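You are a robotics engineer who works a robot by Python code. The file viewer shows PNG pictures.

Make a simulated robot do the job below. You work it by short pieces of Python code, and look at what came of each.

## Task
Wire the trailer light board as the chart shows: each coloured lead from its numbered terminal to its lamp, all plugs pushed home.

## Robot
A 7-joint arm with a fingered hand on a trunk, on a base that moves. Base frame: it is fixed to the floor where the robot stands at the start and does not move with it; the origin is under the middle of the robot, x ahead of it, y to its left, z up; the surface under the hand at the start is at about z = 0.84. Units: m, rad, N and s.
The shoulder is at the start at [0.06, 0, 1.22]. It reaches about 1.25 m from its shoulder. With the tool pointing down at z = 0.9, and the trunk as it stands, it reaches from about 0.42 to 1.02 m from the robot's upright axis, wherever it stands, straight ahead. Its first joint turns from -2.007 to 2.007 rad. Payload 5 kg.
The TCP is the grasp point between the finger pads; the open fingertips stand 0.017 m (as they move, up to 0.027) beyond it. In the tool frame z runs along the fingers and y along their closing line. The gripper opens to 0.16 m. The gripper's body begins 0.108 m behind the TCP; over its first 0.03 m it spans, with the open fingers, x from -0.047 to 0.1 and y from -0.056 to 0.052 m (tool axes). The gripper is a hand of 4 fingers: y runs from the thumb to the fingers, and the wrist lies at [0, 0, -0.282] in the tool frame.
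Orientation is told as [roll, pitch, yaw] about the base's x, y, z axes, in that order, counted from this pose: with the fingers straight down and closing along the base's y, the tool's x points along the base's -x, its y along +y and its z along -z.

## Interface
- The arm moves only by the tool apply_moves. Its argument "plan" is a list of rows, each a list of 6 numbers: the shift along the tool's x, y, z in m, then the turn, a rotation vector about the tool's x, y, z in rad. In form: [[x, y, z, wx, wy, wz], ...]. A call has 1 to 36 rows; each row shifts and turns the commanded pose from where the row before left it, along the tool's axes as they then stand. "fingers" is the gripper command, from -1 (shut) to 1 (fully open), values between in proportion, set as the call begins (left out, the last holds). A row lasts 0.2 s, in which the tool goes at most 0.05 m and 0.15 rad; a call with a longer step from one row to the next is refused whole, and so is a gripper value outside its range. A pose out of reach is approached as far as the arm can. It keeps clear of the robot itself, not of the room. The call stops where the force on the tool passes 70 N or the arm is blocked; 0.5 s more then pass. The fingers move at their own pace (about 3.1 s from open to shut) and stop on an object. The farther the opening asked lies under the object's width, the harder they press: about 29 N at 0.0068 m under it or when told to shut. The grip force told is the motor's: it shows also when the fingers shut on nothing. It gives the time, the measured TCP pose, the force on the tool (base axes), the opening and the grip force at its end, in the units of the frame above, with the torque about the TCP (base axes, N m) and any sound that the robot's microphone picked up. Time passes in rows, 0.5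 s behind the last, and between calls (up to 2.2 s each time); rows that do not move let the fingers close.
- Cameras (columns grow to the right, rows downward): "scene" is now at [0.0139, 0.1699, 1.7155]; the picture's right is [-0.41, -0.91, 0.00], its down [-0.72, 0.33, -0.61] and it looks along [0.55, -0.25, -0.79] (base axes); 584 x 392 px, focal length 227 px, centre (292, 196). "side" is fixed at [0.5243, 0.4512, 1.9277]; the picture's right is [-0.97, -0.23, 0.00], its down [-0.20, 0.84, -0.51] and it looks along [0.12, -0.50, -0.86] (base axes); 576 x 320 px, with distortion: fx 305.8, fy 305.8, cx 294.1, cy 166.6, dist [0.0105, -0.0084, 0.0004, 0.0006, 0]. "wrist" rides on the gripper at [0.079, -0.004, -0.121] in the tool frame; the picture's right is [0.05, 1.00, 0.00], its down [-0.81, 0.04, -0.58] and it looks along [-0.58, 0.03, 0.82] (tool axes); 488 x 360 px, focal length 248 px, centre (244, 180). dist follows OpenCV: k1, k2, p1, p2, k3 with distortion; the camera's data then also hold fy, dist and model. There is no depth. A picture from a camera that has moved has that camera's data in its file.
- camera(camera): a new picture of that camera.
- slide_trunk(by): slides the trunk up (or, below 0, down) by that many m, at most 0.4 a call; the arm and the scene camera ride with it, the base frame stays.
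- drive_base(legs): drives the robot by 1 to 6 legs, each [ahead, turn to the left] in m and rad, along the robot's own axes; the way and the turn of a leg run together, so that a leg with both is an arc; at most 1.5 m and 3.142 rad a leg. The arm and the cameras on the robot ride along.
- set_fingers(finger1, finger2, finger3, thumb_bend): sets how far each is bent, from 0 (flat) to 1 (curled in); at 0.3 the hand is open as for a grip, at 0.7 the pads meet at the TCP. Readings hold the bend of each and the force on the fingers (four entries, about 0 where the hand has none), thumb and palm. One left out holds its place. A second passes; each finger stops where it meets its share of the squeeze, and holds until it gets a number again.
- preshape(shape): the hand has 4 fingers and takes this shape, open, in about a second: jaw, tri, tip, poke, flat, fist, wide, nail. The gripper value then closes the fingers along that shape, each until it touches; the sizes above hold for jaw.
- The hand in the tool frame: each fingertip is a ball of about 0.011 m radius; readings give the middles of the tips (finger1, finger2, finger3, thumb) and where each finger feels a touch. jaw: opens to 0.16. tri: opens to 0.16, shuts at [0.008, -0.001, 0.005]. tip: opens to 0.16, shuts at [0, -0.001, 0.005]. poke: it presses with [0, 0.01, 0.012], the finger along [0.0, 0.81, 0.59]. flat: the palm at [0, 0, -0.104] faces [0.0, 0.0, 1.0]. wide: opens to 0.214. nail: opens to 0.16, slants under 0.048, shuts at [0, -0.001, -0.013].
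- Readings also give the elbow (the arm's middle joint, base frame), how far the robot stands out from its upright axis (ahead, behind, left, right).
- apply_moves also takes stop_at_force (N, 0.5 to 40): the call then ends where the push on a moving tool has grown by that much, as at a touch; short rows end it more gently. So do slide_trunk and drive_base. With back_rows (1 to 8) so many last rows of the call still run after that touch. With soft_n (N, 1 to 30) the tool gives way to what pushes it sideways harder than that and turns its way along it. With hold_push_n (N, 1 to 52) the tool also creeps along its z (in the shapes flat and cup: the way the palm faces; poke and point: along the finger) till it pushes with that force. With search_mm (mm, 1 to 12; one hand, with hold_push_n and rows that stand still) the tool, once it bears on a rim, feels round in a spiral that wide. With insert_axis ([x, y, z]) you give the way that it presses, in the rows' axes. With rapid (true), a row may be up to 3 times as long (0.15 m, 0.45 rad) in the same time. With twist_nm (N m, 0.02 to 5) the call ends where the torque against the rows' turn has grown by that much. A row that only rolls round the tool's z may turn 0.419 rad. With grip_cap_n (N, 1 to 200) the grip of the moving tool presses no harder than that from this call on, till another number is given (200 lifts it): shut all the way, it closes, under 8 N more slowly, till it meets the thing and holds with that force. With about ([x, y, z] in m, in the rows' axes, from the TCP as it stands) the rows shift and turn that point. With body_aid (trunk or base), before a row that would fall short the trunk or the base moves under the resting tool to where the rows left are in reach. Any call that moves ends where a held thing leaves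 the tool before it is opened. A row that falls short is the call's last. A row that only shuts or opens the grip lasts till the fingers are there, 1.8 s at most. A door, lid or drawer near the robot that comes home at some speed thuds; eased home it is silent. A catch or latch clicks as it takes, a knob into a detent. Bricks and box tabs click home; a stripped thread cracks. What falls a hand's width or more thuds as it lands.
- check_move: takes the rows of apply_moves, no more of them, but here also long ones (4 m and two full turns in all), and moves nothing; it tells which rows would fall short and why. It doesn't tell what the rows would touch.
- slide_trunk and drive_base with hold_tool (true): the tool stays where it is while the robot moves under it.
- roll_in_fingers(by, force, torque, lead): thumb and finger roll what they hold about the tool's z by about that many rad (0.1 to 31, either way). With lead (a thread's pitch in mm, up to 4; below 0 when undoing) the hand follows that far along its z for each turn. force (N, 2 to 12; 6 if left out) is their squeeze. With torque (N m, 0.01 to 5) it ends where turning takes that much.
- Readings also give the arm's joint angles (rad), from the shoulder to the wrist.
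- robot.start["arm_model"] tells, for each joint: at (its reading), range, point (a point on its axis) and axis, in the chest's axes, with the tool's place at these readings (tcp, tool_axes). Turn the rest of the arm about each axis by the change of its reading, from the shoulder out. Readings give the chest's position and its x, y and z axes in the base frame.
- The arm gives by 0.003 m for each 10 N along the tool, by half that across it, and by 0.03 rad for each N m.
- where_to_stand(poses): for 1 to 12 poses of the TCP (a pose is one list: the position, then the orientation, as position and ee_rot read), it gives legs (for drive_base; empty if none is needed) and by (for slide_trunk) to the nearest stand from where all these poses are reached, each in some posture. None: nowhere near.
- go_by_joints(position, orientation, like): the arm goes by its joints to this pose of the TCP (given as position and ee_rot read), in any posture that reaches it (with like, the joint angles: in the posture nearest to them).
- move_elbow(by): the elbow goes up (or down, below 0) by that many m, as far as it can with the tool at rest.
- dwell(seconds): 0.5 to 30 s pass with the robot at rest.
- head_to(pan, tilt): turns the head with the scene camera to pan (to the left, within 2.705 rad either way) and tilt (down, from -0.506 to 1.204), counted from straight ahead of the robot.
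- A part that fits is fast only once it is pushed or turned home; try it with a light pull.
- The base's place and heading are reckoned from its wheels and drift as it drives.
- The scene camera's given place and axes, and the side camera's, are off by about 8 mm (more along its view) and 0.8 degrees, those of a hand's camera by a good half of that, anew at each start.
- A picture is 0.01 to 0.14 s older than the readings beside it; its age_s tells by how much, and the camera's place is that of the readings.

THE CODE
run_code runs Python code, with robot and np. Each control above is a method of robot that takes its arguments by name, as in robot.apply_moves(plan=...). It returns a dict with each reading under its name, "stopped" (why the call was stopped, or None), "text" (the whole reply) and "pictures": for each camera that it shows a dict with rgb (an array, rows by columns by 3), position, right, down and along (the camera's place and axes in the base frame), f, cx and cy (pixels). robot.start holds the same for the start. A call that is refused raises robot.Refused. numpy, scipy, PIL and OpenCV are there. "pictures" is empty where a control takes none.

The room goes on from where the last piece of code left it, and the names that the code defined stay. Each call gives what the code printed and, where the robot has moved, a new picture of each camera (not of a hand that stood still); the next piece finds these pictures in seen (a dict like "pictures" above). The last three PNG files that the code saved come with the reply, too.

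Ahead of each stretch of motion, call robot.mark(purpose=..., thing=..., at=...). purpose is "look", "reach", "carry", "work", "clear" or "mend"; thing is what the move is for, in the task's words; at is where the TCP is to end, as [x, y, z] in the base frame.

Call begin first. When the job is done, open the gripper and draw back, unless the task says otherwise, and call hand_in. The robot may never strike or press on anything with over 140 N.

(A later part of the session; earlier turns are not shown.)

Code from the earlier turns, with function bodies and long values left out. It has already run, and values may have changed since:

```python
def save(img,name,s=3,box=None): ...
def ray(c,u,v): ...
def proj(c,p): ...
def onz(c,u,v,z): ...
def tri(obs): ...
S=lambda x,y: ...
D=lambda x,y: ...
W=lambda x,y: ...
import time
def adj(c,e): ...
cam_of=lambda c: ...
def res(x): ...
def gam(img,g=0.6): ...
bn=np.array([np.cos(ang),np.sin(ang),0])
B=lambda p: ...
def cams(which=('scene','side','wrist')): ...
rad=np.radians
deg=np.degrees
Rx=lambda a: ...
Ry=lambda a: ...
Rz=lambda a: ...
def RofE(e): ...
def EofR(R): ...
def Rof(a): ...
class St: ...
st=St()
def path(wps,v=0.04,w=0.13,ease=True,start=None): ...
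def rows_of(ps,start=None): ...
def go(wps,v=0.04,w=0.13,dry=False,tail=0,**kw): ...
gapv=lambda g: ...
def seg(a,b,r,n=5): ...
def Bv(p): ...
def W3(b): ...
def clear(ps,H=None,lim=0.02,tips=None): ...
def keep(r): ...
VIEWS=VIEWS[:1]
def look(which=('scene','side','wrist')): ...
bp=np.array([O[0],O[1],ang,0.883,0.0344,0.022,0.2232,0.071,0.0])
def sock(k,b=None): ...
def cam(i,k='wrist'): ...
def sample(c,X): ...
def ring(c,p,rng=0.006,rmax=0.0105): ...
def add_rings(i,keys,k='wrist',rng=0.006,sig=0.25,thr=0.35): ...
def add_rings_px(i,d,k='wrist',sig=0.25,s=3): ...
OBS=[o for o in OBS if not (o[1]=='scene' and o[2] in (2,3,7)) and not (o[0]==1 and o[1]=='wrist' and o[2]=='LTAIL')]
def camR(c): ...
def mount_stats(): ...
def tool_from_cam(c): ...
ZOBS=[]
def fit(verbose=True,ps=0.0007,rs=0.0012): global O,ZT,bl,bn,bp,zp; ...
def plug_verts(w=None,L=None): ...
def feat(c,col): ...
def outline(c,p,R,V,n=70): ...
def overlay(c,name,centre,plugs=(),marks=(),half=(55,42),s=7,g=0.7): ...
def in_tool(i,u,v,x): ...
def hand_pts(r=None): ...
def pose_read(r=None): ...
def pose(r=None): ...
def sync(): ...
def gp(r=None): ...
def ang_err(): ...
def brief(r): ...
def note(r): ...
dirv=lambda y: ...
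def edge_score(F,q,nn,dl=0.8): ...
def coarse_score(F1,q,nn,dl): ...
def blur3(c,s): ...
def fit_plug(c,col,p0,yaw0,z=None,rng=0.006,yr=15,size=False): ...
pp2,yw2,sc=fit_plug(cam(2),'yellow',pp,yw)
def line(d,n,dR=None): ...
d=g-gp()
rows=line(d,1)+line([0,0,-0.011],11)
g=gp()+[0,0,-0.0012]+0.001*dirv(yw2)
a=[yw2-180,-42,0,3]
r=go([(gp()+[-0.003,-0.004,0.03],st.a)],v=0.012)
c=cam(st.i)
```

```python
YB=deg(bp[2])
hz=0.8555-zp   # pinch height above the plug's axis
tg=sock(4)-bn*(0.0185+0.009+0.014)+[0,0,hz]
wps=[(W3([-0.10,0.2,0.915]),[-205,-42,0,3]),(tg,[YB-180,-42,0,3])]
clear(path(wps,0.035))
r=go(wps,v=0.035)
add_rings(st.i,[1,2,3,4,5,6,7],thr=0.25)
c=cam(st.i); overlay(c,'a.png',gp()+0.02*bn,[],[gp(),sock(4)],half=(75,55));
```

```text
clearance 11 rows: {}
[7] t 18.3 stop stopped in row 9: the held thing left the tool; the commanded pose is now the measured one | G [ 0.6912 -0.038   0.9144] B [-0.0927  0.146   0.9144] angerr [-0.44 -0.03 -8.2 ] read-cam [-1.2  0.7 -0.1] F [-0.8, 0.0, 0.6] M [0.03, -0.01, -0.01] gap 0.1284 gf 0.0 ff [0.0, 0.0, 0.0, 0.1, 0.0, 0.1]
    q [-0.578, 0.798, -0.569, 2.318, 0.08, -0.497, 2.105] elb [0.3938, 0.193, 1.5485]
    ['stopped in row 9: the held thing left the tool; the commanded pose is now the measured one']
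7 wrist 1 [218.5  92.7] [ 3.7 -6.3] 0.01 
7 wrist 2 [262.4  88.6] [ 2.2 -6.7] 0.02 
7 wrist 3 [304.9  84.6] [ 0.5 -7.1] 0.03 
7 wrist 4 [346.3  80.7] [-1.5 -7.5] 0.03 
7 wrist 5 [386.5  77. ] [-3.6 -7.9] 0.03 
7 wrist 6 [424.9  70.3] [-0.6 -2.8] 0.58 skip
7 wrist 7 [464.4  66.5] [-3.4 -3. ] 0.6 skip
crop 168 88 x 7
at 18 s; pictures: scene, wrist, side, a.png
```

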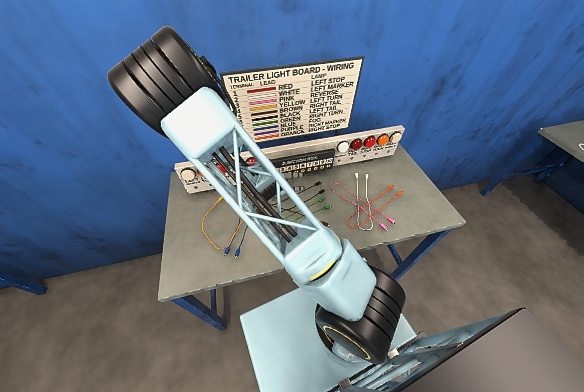

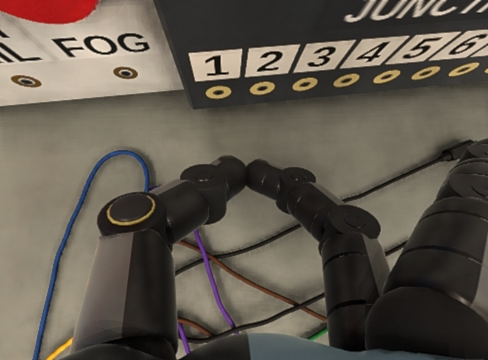

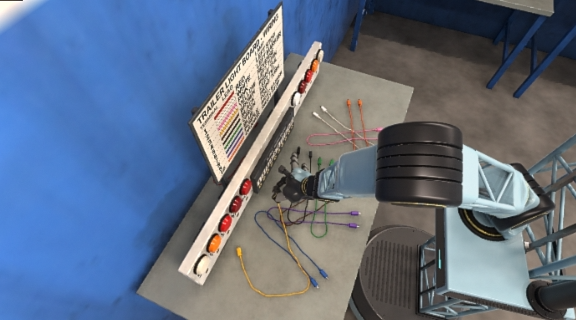

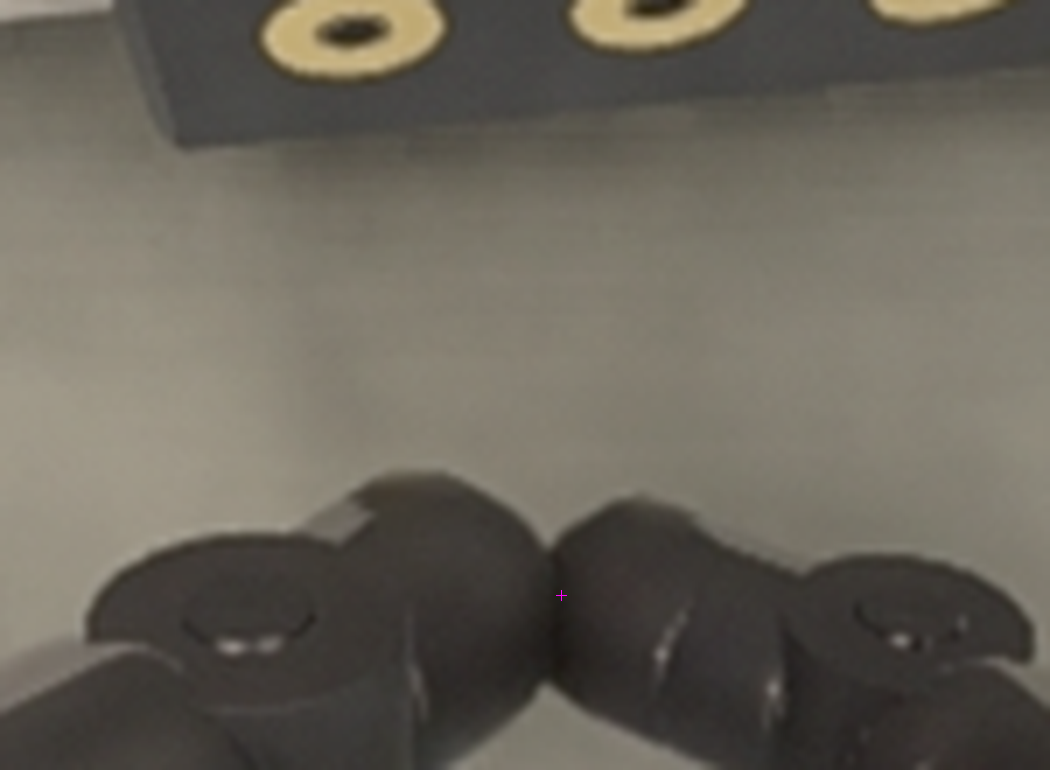

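```python
OBS=[o for o in OBS if o[0]!=7]
add_rings_px(7,{1:(218.5,92.7),2:(262.4,88.6),3:(304.9,84.6),4:(346.3,80.7),5:(386.5,77),6:(425,73.5),7:(463,70),'FOG':(125,73),'LTAIL':(26,82)},s=1)
X=fit(ps=0.0007,rs=0.0015)
st.a[0]-=8.2
robot.mark(purpose="mend",thing="yellow lead's plug",at=[0.65,0.02,0.85])
r=note(robot.preshape(shape='nail')); print(r['bend'],r['fingertips'])
save(st.Q['side']['rgb'],'a.png',8,(230,150,340,305))
```

```text
7 1 [218.6  92.7] [-0.   0.1] 0.01
7 2 [262.4  88.6] [0.  0.1] 0.02
7 3 [304.9  84.6] [-0.  0.] 0.03
7 4 [346.3  80.7] [ 0. -0.] 0.03
7 5 [386.5  77. ] [0.1 0.1] 0.03
7 6 [425.6  73.3] [-0.3  0.3] 0.03
7 7 [463.5  69.8] [-0.1  0.3] 0.03
7 FOG [125.9  73.4] [-0.4 -0.6] 0.1
7 LTAIL [26.7 81.8] [-0.6  0.2] 0.1
  tip 1 [-1.9107  0.5472]
  tip 2 [-0.8301  0.2791]
cost 27.4 203
[[ 0.0024 -0.0052  0.0144  0.0117 -0.0049  0.0064]
 [ 0.0014 -0.001   0.0007  0.0048  0.0097  0.0025]
 [-0.0013 -0.0036 -0.0162  0.0053 -0.0089  0.0038]]
wrist sd [0.0007 0.0008 0.0034 0.0036 0.0021 0.0028]
board [ 0.7545 -0.1949 -0.1754  0.8972  0.034   0.0219  0.2196  0.0697  0.0001] -10.047474270437577 
 sd [0.0012 0.0009 0.0025 0.0031 0.0001 0.0003 0.0006 0.0003 0.0005] plug z 0.8515335867272246 0.003297477703766371
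view offsets {0: [0.9, -0.3, -0.4, 0.7, 1.1, 1.3], 1: [-0.0, 0.1, 0.5, -0.7, 0.1, 1.4], 2: [-0.2, 0.5, -1.1, -0.1, -0.5, -0.1], 7: [1.4, -1.3, 0.6, 0.8, 0.2, -3.0]}
[8] t 19.2 stop None | G [ 0.6931 -0.0427  0.9131] B [-0.087   0.1392  0.9131] angerr [-0.31 -0.11 -0.01] read-cam [-1.   1.  -0.7] F [0.2, 0.1, 0.1] M [-0.01, 0.0, 0.01] gap 0.1596 gf 0.1 ff [0.0, 0.0, 0.1, 0.0, 0.1, 0.0]
    q [-0.579, 0.799, -0.571, 2.318, 0.082, -0.497, 2.105] elb [0.3946, 0.1902, 1.5446]
[0.04, 0.32, 0.02, 0.31] [[0.0295, 0.1195, -0.0111], [-0.0002, 0.0866, 0.0084], [-0.0295, 0.1248, -0.0149], [-0.0001, -0.0867, 0.0071]]
at 19 s; pictures: scene, wrist, side, a.png
```

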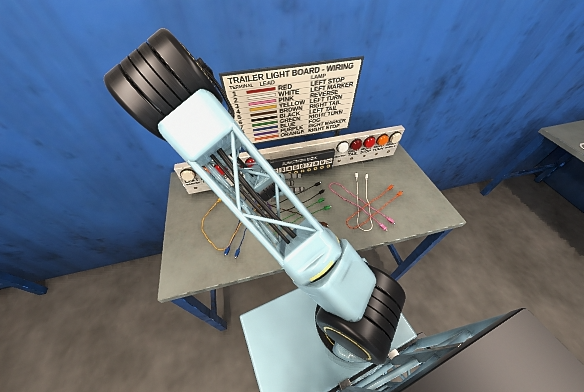

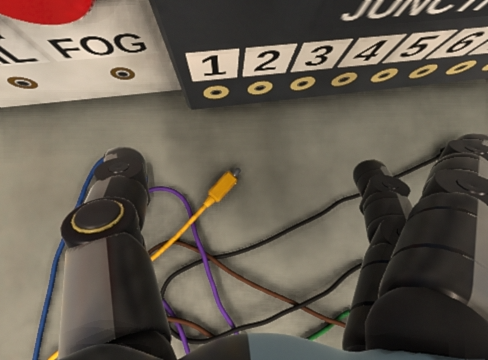

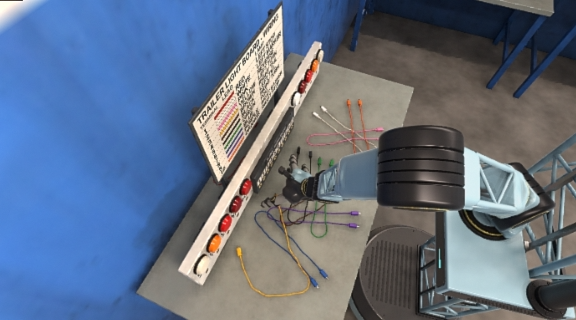

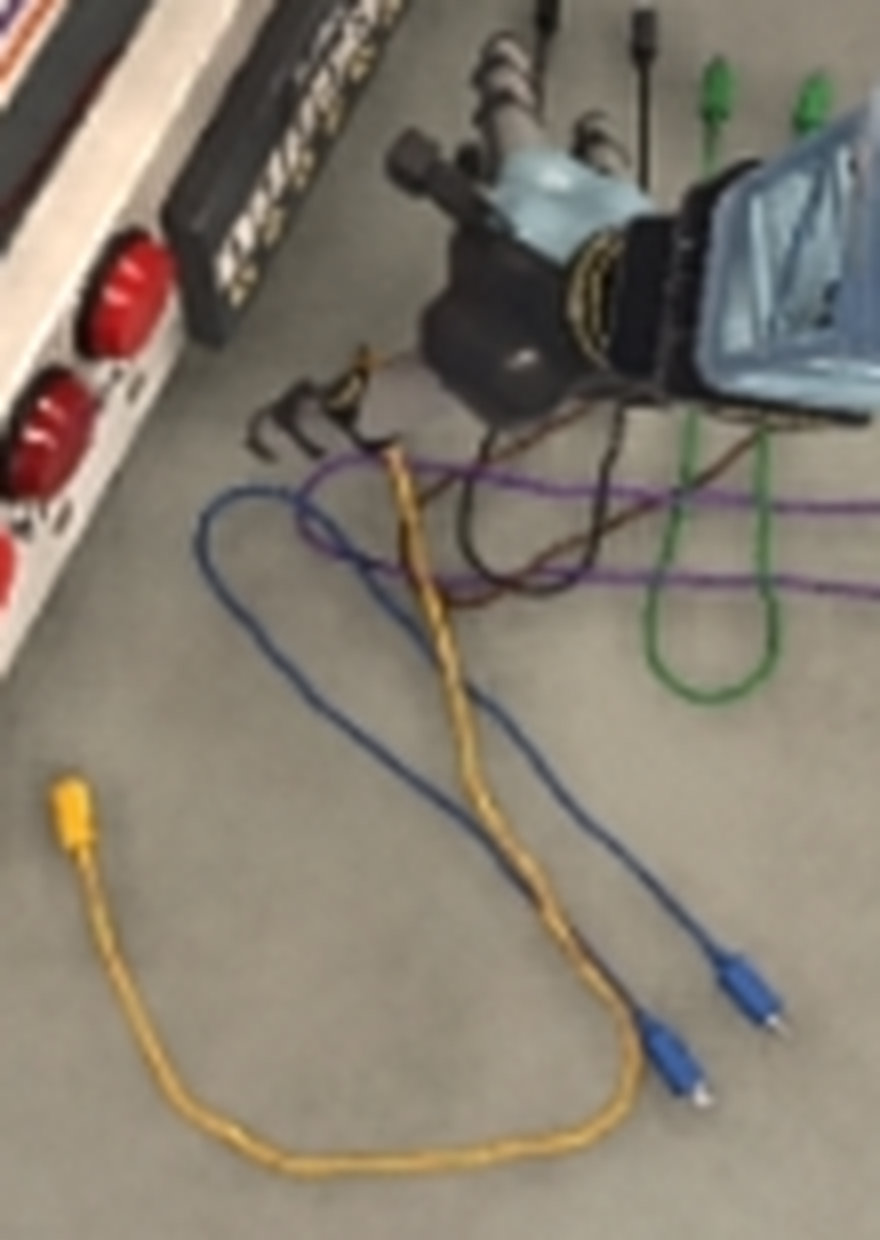

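```python
OBS=[o for o in OBS if o[0]!=7]
add_rings_px(8,{1:(215.5,92.7),2:(259.4,88),3:(302,84),4:(343.3,80),5:(384,77),6:(423,73),7:(461,70),'FOG':(122,73),'LTAIL':(23,82)},s=1)
ZOBS[:]=[(0.8467,0.0015)]
X=fit(ps=0.0007,rs=0.0015)
c=cam(st.i); p0=onz(c,222,187,zp); p1=onz(c,236,171,zp); y0=deg(np.arctan2(*(p1-p0)[1::-1]))
pp,yw,sc=fit_plug(c,'yellow',p0,y0); print(pp,B(pp),yw,sc)
overlay(c,'a.png',pp,[(pp,Rz(rad(yw)))],half=(45,35));
```

```text
8 1 [216.1  92.6] [-0.5  0.1] 0.02
8 2 [260.   88.2] [-0.5 -0.4] 0.03
8 3 [302.6  83.9] [-0.5  0.1] 0.03
8 4 [344.   79.7] [-0.3  0.5] 0.03
8 5 [384.1  75.6] [1.5 2.3] 0.03
8 6 [423.1  71.7] [1.9 2.3] 0.04
8 7 [460.4  70.8] [-0.8 -1.3] 0.63
8 FOG [122.9  74. ] [-0.1 -1.3] 0.08
8 LTAIL [23.1 83.2] [ 1.  -1.5] 0.1
  big 8 wrist 7 [ 0.2179 -2.6853]
  tip 1 [-0.6344  0.0653]
  tip 2 [ 0.4575 -0.201 ]
cost 33.9 204
[[ 0.0039 -0.0048  0.0159  0.0114 -0.0056  0.0029]
 [ 0.0015 -0.0005  0.002   0.0048  0.008  -0.0008]
 [-0.0026 -0.0032 -0.0131  0.0067 -0.006   0.0021]]
wrist sd [0.0006 0.0007 0.0019 0.0031 0.0019 0.0025]
board [ 0.7572 -0.1965 -0.1708  0.893   0.034   0.0217  0.2202  0.07    0.0001] -9.784776111059033 
 sd [0.0009 0.0007 0.0022 0.0016 0.0001 0.0003 0.0005 0.0002 0.0004] plug z 0.8467778524104732 0.0013515329438924
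view offsets {0: [-0.1, -0.2, 0.1, 0.5, -0.4, -0.3], 1: [-0.0, 0.2, 0.5, -0.6, 0.1, 0.7], 2: [-0.2, 0.3, -0.8, 0.0, -0.4, -0.2], 8: [0.3, -0.3, -0.0, 0.3, 0.5, -0.1]}
[ 0.6956 -0.0254  0.8468] [-0.0898  0.1581  0.8468] -60.106690678127734 22.566528232632898
crop 177 152 x 7
at 19 s; pictures: a.png
```

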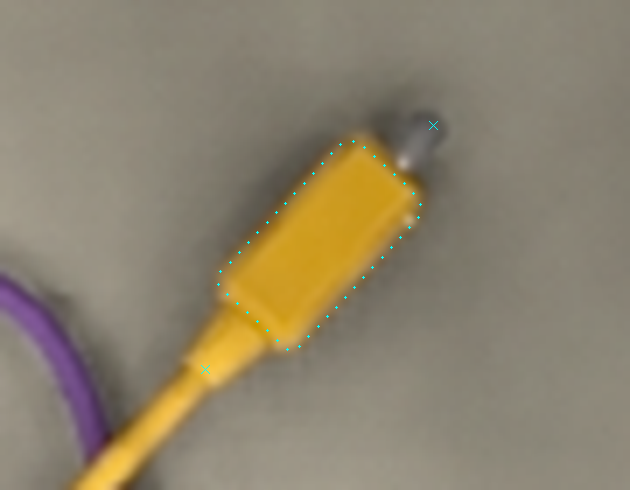

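```python
OBS=[o for o in OBS if not (o[0]==8 and o[2]==7)]
g=pp-0.005*dirv(yw); g[2]=0.872
wps=[(g,[yw-180,-42,0,3])]
clear(path(wps))
r=go(wps,w=0.08,fingers=gapv(0.026),tail=3); print(r['bend'],r['fingertips'])
save(gam(st.Q['wrist']['rgb'],0.7),'a.png',3)
```

```text
clearance 8 rows: {'th-board': (0.0123, 7), 'th-table': (0.0173, 7)}
[9] t 22.5 stop None | G [ 0.6932 -0.0205  0.873 ] B [-0.093   0.1625  0.873 ] angerr [ 0.23  0.05 -0.02] read-cam [-1.1  0.1 -1.6] F [-0.3, -0.3, 0.2] M [0.0, 0.01, -0.02] gap 0.0259 gf 0.1 ff [0.1, 0.1, 0.1, 0.0, 0.0, 0.0]
    q [-1.054, 1.246, -1.002, 2.016, 0.77, 0.291, 2.428] elb [0.3302, 0.3999, 1.359]
    ['mean force: [0.18, -0.07, 0.16]']
[0.02, 0.69, 0.02, 0.54] [[0.0299, 0.1229, -0.0129], [0.0006, 0.0225, -0.0111], [-0.0302, 0.1233, -0.0132], [-0.0007, -0.0252, -0.0143]]
at 23 s; pictures: scene, wrist, side, a.png
```

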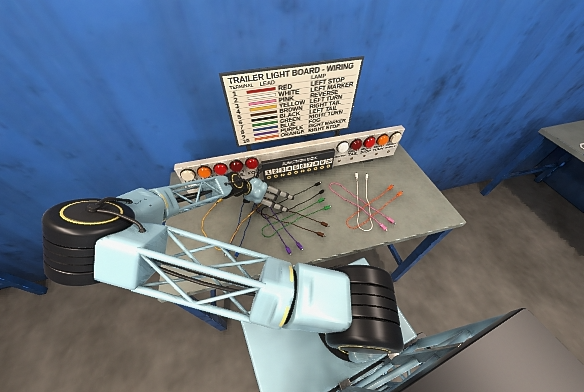

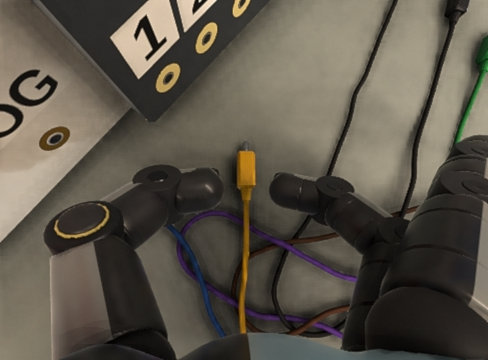

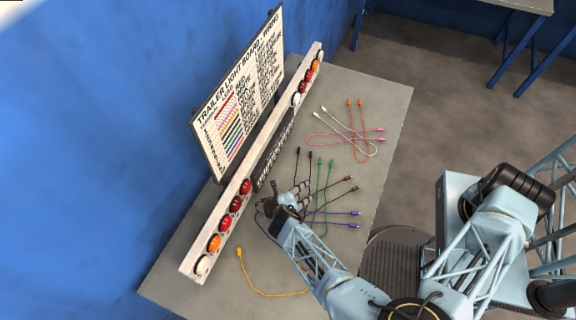

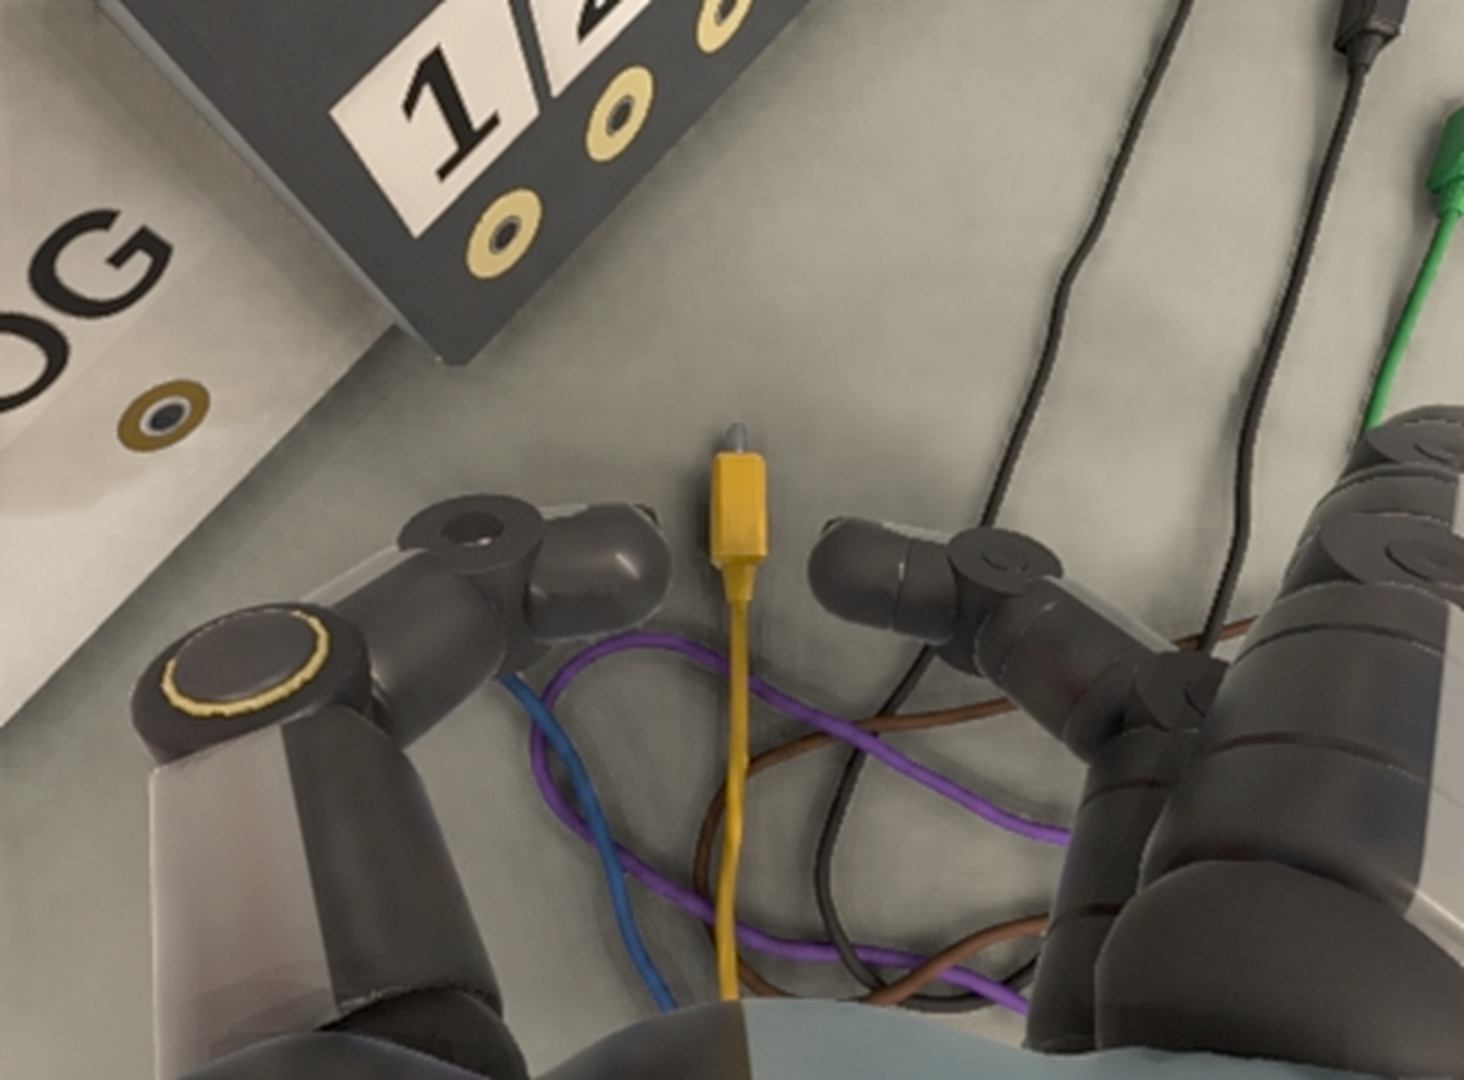

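```python
robot.mark(purpose="mend",thing="yellow lead's plug",at=[float(x) for x in pose()[0]])
r=note(robot.set_fingers(finger1=1.0,finger2=0.66)); print(r['bend'],r['fingertips'])
save(gam(st.Q['wrist']['rgb'],0.7),'a.png',2)
```

```text
[10] t 23.8 stop None | G [ 0.6932 -0.0205  0.8731] B [-0.093   0.1626  0.8731] angerr [ 0.24  0.04 -0.01] read-cam [-1.1  0.1 -1.6] F [0.1, -0.2, -0.3] M [-0.01, -0.01, -0.01] gap 0.1027 gf 0.1 ff [0.0, 0.0, 0.1, 0.1, 0.1, 0.0]
    q [-1.054, 1.246, -1.002, 2.018, 0.77, 0.291, 2.428] elb [0.3302, 0.3999, 1.359]
    ['mean force: [0.1, -0.04, 0.17]']
[0.32, 0.74, 0.02, 0.54] [[0.03, 0.0858, 0.0096], [0.0002, 0.0067, -0.0057], [-0.0302, 0.1233, -0.0132], [0.0001, -0.0248, -0.0147]]
at 24 s; pictures: scene, wrist, side, a.png
```

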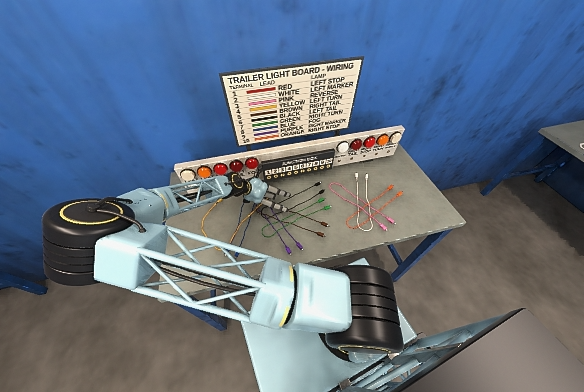

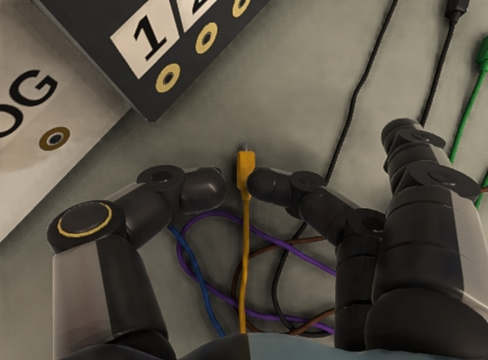

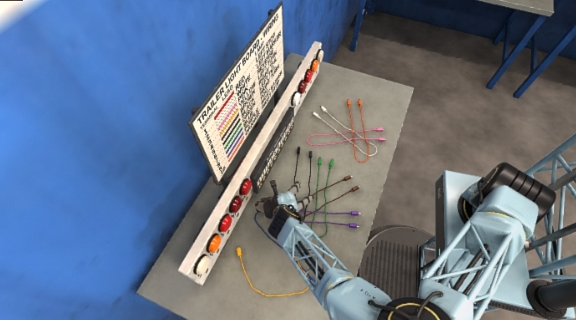

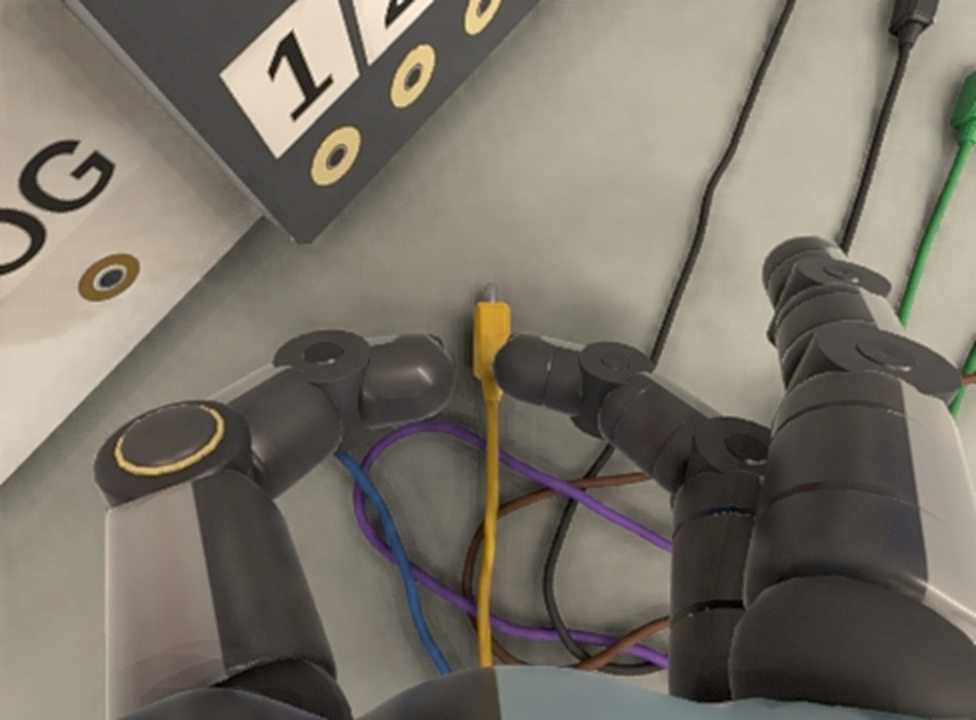

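```python
q=robot.camera(camera='wrist'); print({k:q[k] for k in q if k in('t','bend','fingertips')})
r=note(robot.dwell(seconds=1.5)); print(r['bend'],r['fingertips'])
save(gam(st.Q['wrist']['rgb'],0.7),'a.png',2)
```

```text
{}
[11] t 25.3 stop None | G [ 0.6931 -0.0205  0.8731] B [-0.093   0.1625  0.8731] angerr [ 0.23  0.05 -0.02] read-cam [-1.2  0.  -1.6] F [0.7, 0.2, 0.1] M [0.0, 0.02, -0.01] gap 0.0516 gf 0.0 ff [0.0, 0.1, 0.1, 0.1, 0.1, 0.0]
    q [-1.054, 1.246, -1.002, 2.018, 0.77, 0.291, 2.428] elb [0.3302, 0.3999, 1.359]
    ['mean force: [-0.05, -0.15, 0.15]']
[0.59, 0.66, 0.02, 0.5] [[0.0302, 0.0271, 0.0146], [-0.0002, 0.0186, 0.0066], [-0.0302, 0.1233, -0.0132], [0.0001, -0.0248, -0.0147]]
at 25 s; pictures: scene, wrist, side, a.png
```

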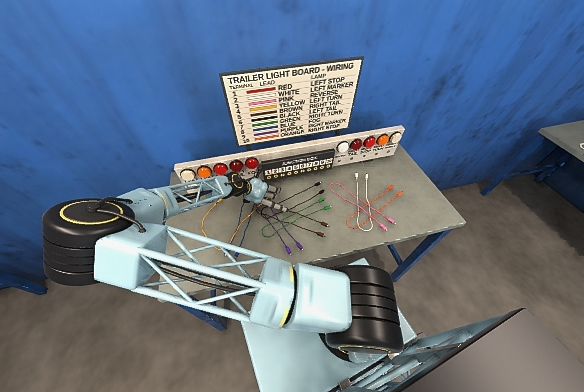

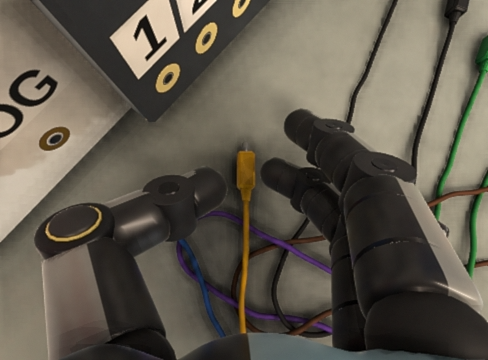

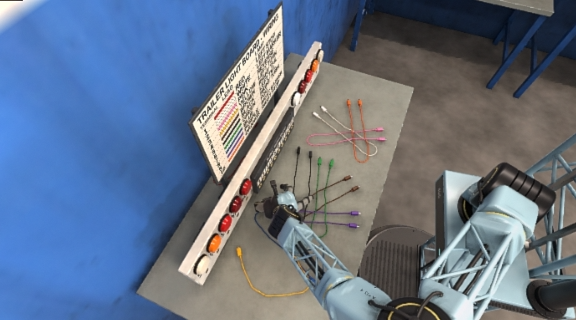

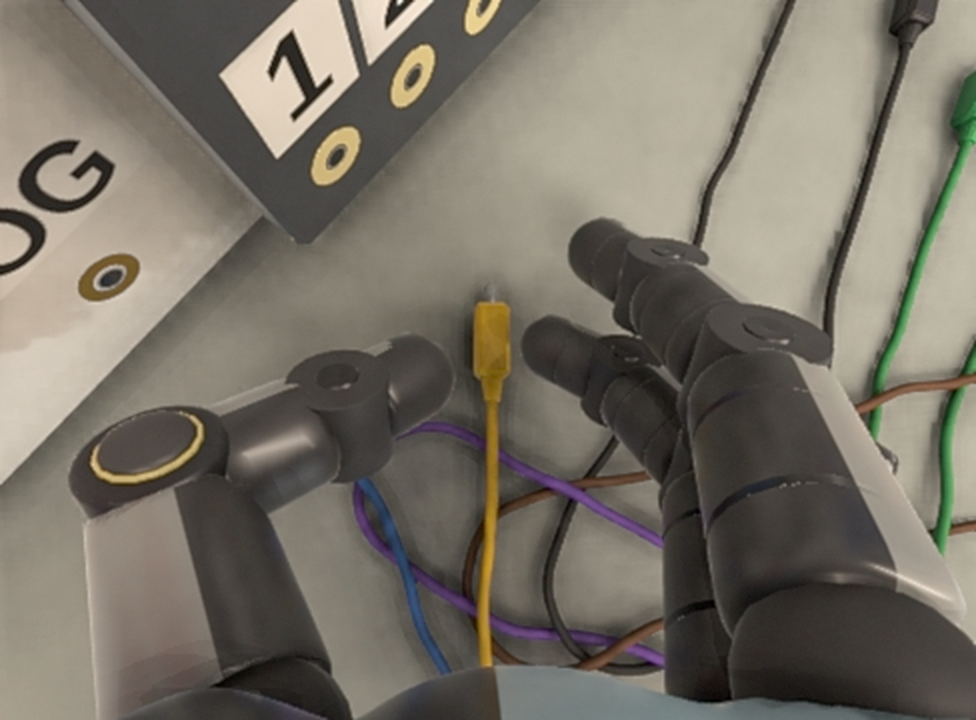

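```python
r=note(robot.dwell(seconds=2.5)); print(r['bend'],r['fingertips'])
save(gam(st.Q['wrist']['rgb'],0.7),'a.png',2)
```

```text
[12] t 27.8 stop None | G [ 0.6932 -0.0205  0.8731] B [-0.093   0.1625  0.8731] angerr [ 0.23  0.05 -0.02] read-cam [-1.2  0.  -1.6] F [-0.1, -0.3, 0.1] M [-0.01, -0.04, 0.01] gap 0.0157 gf 0.1 ff [0.1, 0.0, 0.0, 0.0, 0.1, 0.0]
    q [-1.054, 1.246, -1.002, 2.018, 0.77, 0.291, 2.428] elb [0.3302, 0.3999, 1.359]
    ['mean force: [-0.03, 0.11, 0.03]']
[0.84, 0.66, 0.02, 0.5] [[0.0299, -0.0207, -0.0134], [-0.0005, 0.0191, 0.0061], [-0.0302, 0.1233, -0.0132], [0.0001, -0.0248, -0.0147]]
at 28 s; pictures: scene, wrist, side, a.png
```

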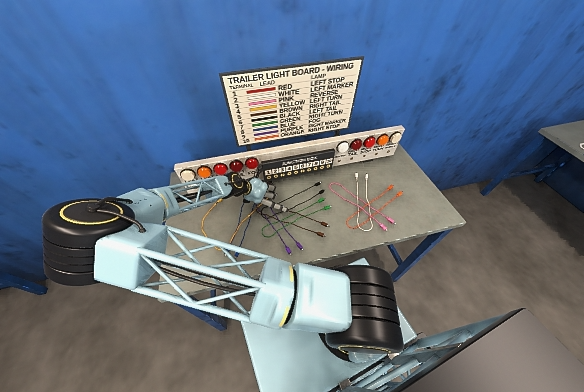

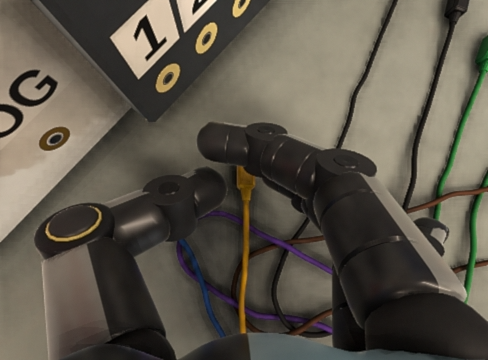

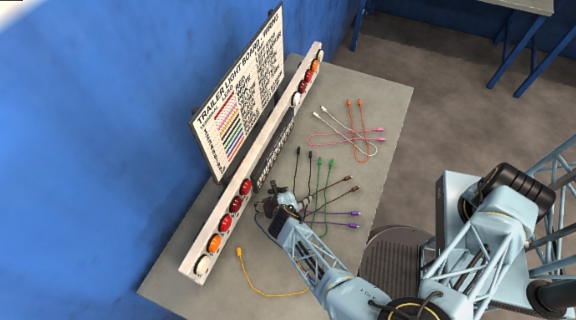

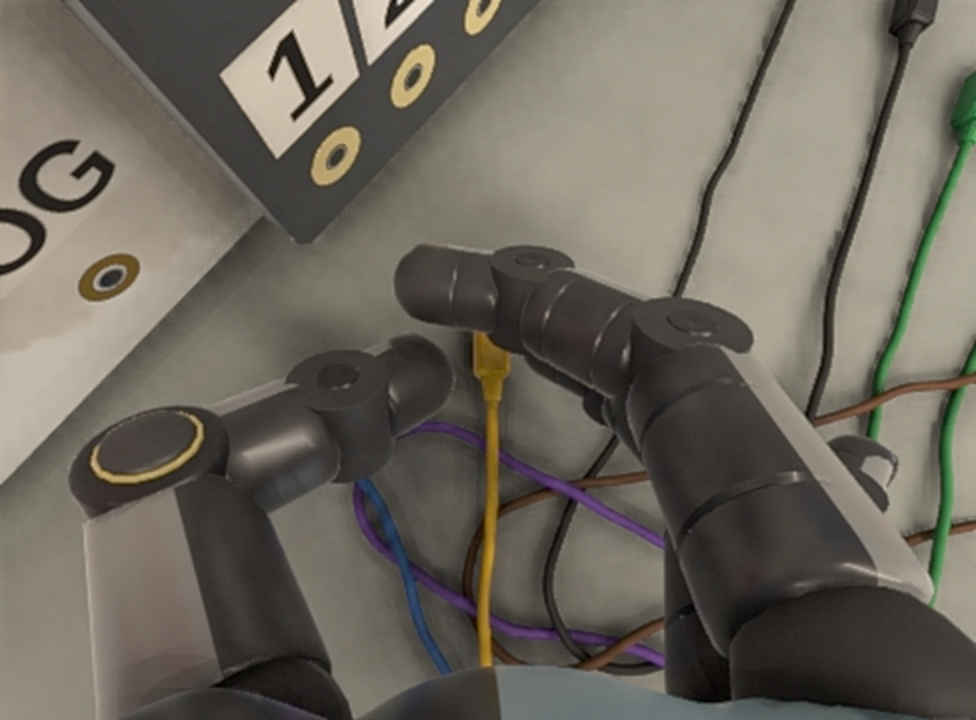

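```python
r=robot.set_fingers(finger1=0.0,finger2=0.48)
r=go([(gp()+[0,0,0.012],st.a)],v=0.006)
r=robot.set_fingers(thumb_bend=0.85); print(r['bend'],r['fingertips'])
r=note(robot.dwell(seconds=2.0)); print(r['bend'],r['fingertips'])
save(gam(st.Q['wrist']['rgb'],0.7),'a.png',3)
```

```text
[13] t 30.0 stop None | G [ 0.6926 -0.0202  0.884 ] B [-0.0936  0.1627  0.884 ] angerr [-0.2   0.29 -0.5 ] read-cam [-0.4  0.3 -0.2] F [0.4, 0.8, -0.2] M [-0.01, 0.01, -0.01] gap 0.0679 gf 0.0 ff [0.0, 0.0, 0.1, 0.0, 0.0, 0.0]
    q [-1.063, 1.236, -1.019, 2.016, 0.717, 0.312, 2.47] elb [0.3237, 0.3981, 1.367]
[0.27, 0.48, 0.02, 0.68] [[0.0296, 0.0962, 0.002], [-0.0001, 0.0542, 0.0066], [-0.0302, 0.1233, -0.0132], [0.0002, -0.0034, -0.0079]]
[14] t 33.3 stop None | G [ 0.6925 -0.0202  0.8842] B [-0.0937  0.1627  0.8842] angerr [-0.21  0.26 -0.54] read-cam [-0.3  0.4 -0.1] F [-0.1, -0.3, -0.8] M [-0.01, 0.06, 0.02] gap 0.0983 gf 0.0 ff [0.1, 0.0, 0.1, 0.0, 0.0, 0.0]
    q [-1.065, 1.237, -1.019, 2.016, 0.719, 0.314, 2.47] elb [0.3237, 0.3981, 1.367]
    ['mean force: [-0.04, 0.15, 0.2]']
[0.01, 0.48, 0.02, 0.88] [[0.03, 0.126, -0.016], [-0.0001, 0.0542, 0.0066], [-0.0302, 0.1233, -0.0132], [0.0, 0.0175, -0.021]]
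at 33 s; pictures: scene, wrist, side, a.png
```

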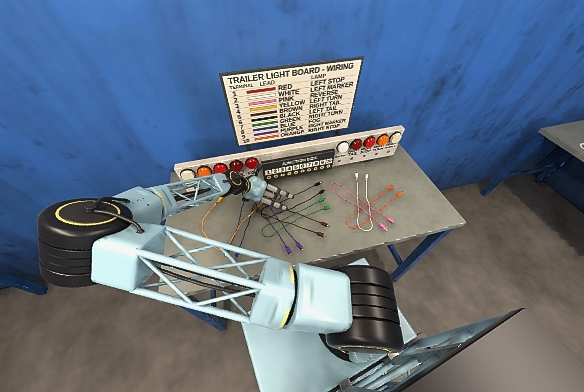

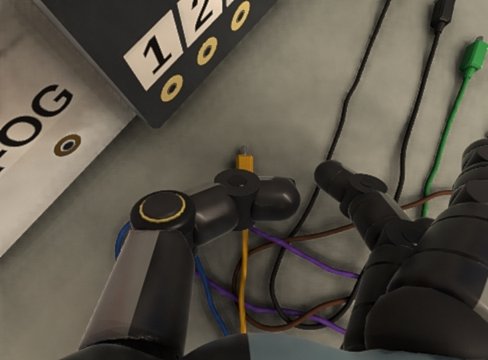

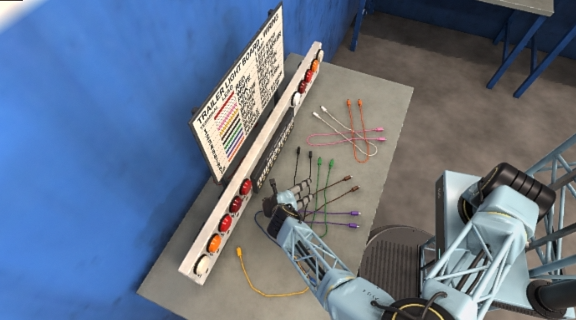

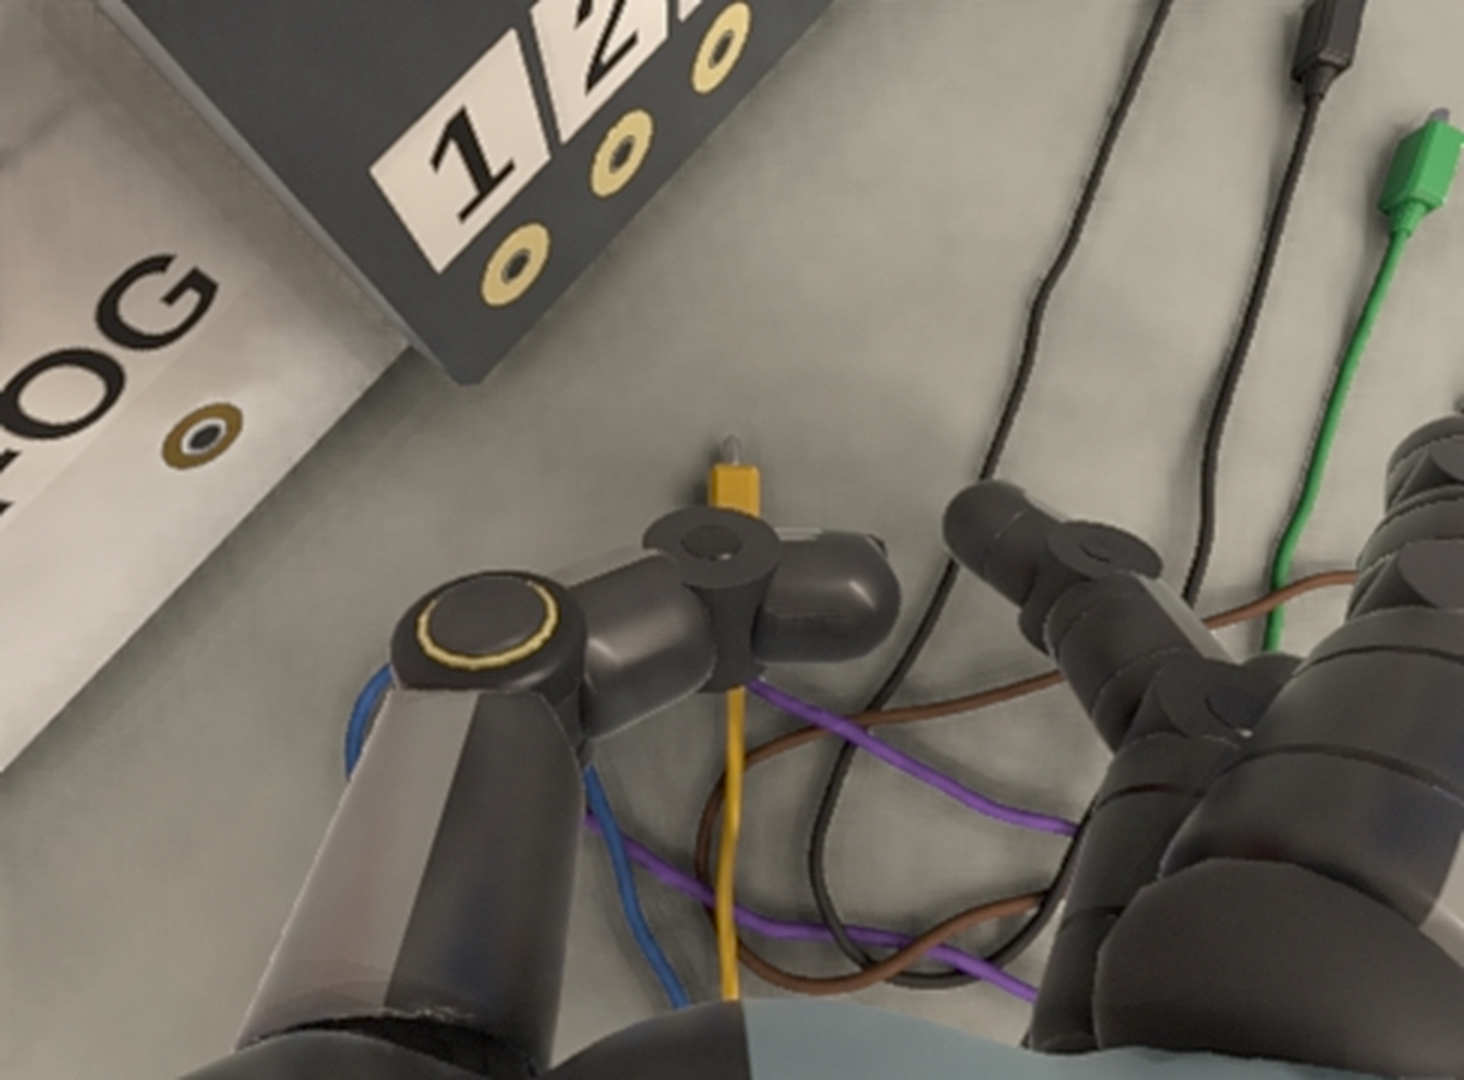

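```python
r=note(robot.set_fingers(finger2=0.545,thumb_bend=0.76)); print(r['bend'],r['fingertips'])
time.sleep(1); sync()
save(gam(st.Q['wrist']['rgb'],0.7),'a.png',8,(190,130,350,230))
```

```text
[15] t 34.6 stop None | G [ 0.6925 -0.0202  0.8842] B [-0.0937  0.1627  0.8842] angerr [-0.21  0.26 -0.54] read-cam [-0.3  0.4 -0.1] F [-0.8, -0.1, -0.4] M [-0.01, -0.02, -0.03] gap 0.1138 gf 0.0 ff [0.0, 0.1, 0.0, 0.0, 0.0, 0.0]
    q [-1.065, 1.237, -1.019, 2.016, 0.719, 0.314, 2.47] elb [0.3237, 0.3981, 1.367]
    ['mean force: [0.08, -0.05, -0.09]']
[0.01, 0.54, 0.02, 0.75] [[0.03, 0.126, -0.016], [0.0002, 0.0427, 0.0072], [-0.0302, 0.1233, -0.0132], [-0.0002, 0.0005, -0.0042]]
at 35 s; pictures: scene, wrist, side, a.png
```

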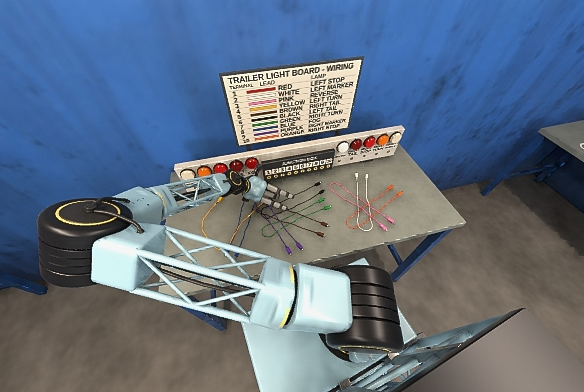

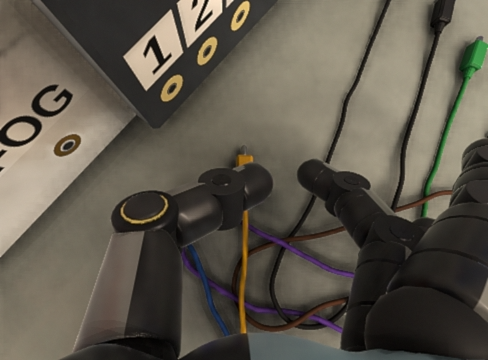

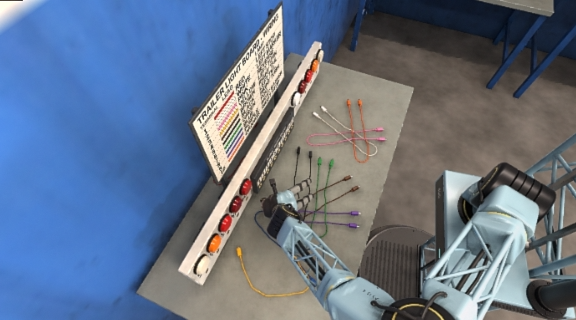

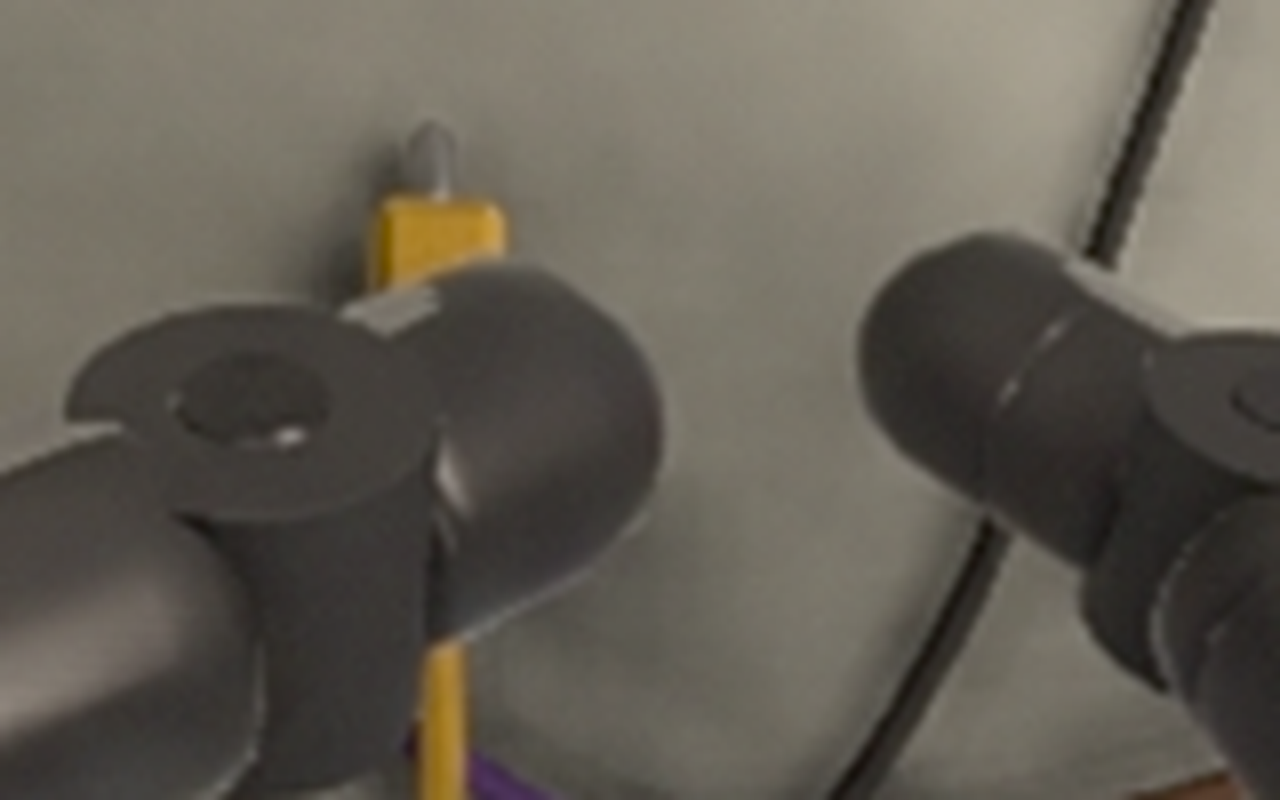

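```python
def slant(i,dip,tip,x=0.013):
    d=in_tool(i,*dip,x); t=np.array(tip); print(i,'dip',d,'len',np.hypot(*(t-d[1:])).round(4),'slant',deg(np.arctan2(abs(t[0]-d[1]),t[1]-d[2])).round(1))
slant(1,(543/3,523/3),(-0.0278,0.0046)); slant(9,(472/3,527/3),(-0.0252,-0.0143)); slant(12,(337/2,377/2),(-0.0248,-0.0147)); slant(14,(710/3,541/3),(0.0175,-0.021)); slant(16,(221.6,179.7),(0.0005,-0.0042))
slant(1,(977/3,533/3),(0.0257,0.0066),.01); slant(9,(1003/3,558/3),(0.0225,-0.0111),.01); slant(14,(1102/3,548/3),(0.0542,0.0066),.01)
print(in_tool(16,190+515/8,130+425/8,0),in_tool(16,190+975/8,130+355/8,0),in_tool(16,190+662/8,130+425/8,0),in_tool(16,190+860/8,130+355/8,0))
print(in_tool(9,655/3,515/3,0.0),in_tool(9,655/3,515/3,0.006),in_tool(9,825/3,520/3,0.0),in_tool(9,825/3,520/3,0.006))
save(gam(VIEWS[14]['P']['wrist']['rgb'],0.7),'a.png',12,(430,20,488,95))
```

```text
1 dip [ 0.013  -0.0382 -0.0182] len 0.0251 slant 24.6
9 dip [ 0.013  -0.0503 -0.0204] len 0.0259 slant 76.4
12 dip [ 0.013  -0.0417 -0.0312] len 0.0236 slant 45.7
14 dip [ 0.013  -0.0079 -0.0218] len 0.0254 slant 88.3
16 dip [ 0.013  -0.016  -0.0217] len 0.0241 slant 43.2
1 dip [ 0.01    0.0435 -0.0112] len 0.0252 slant 44.9
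9 dip [ 0.01    0.0462 -0.0192] len 0.025 slant 71.1
14 dip [ 0.01    0.0666 -0.0146] len 0.0246 slant 30.2
[ 0.      0.0029 -0.0055] [0.     0.0415 0.007 ] [ 0.      0.0144 -0.0047] [0.     0.0318 0.0063]
[ 0.     -0.0203  0.0057] [ 0.006  -0.0194 -0.0034] [0.     0.0169 0.0065] [ 0.006   0.0153 -0.0027]
at 35 s; pictures: a.png
```

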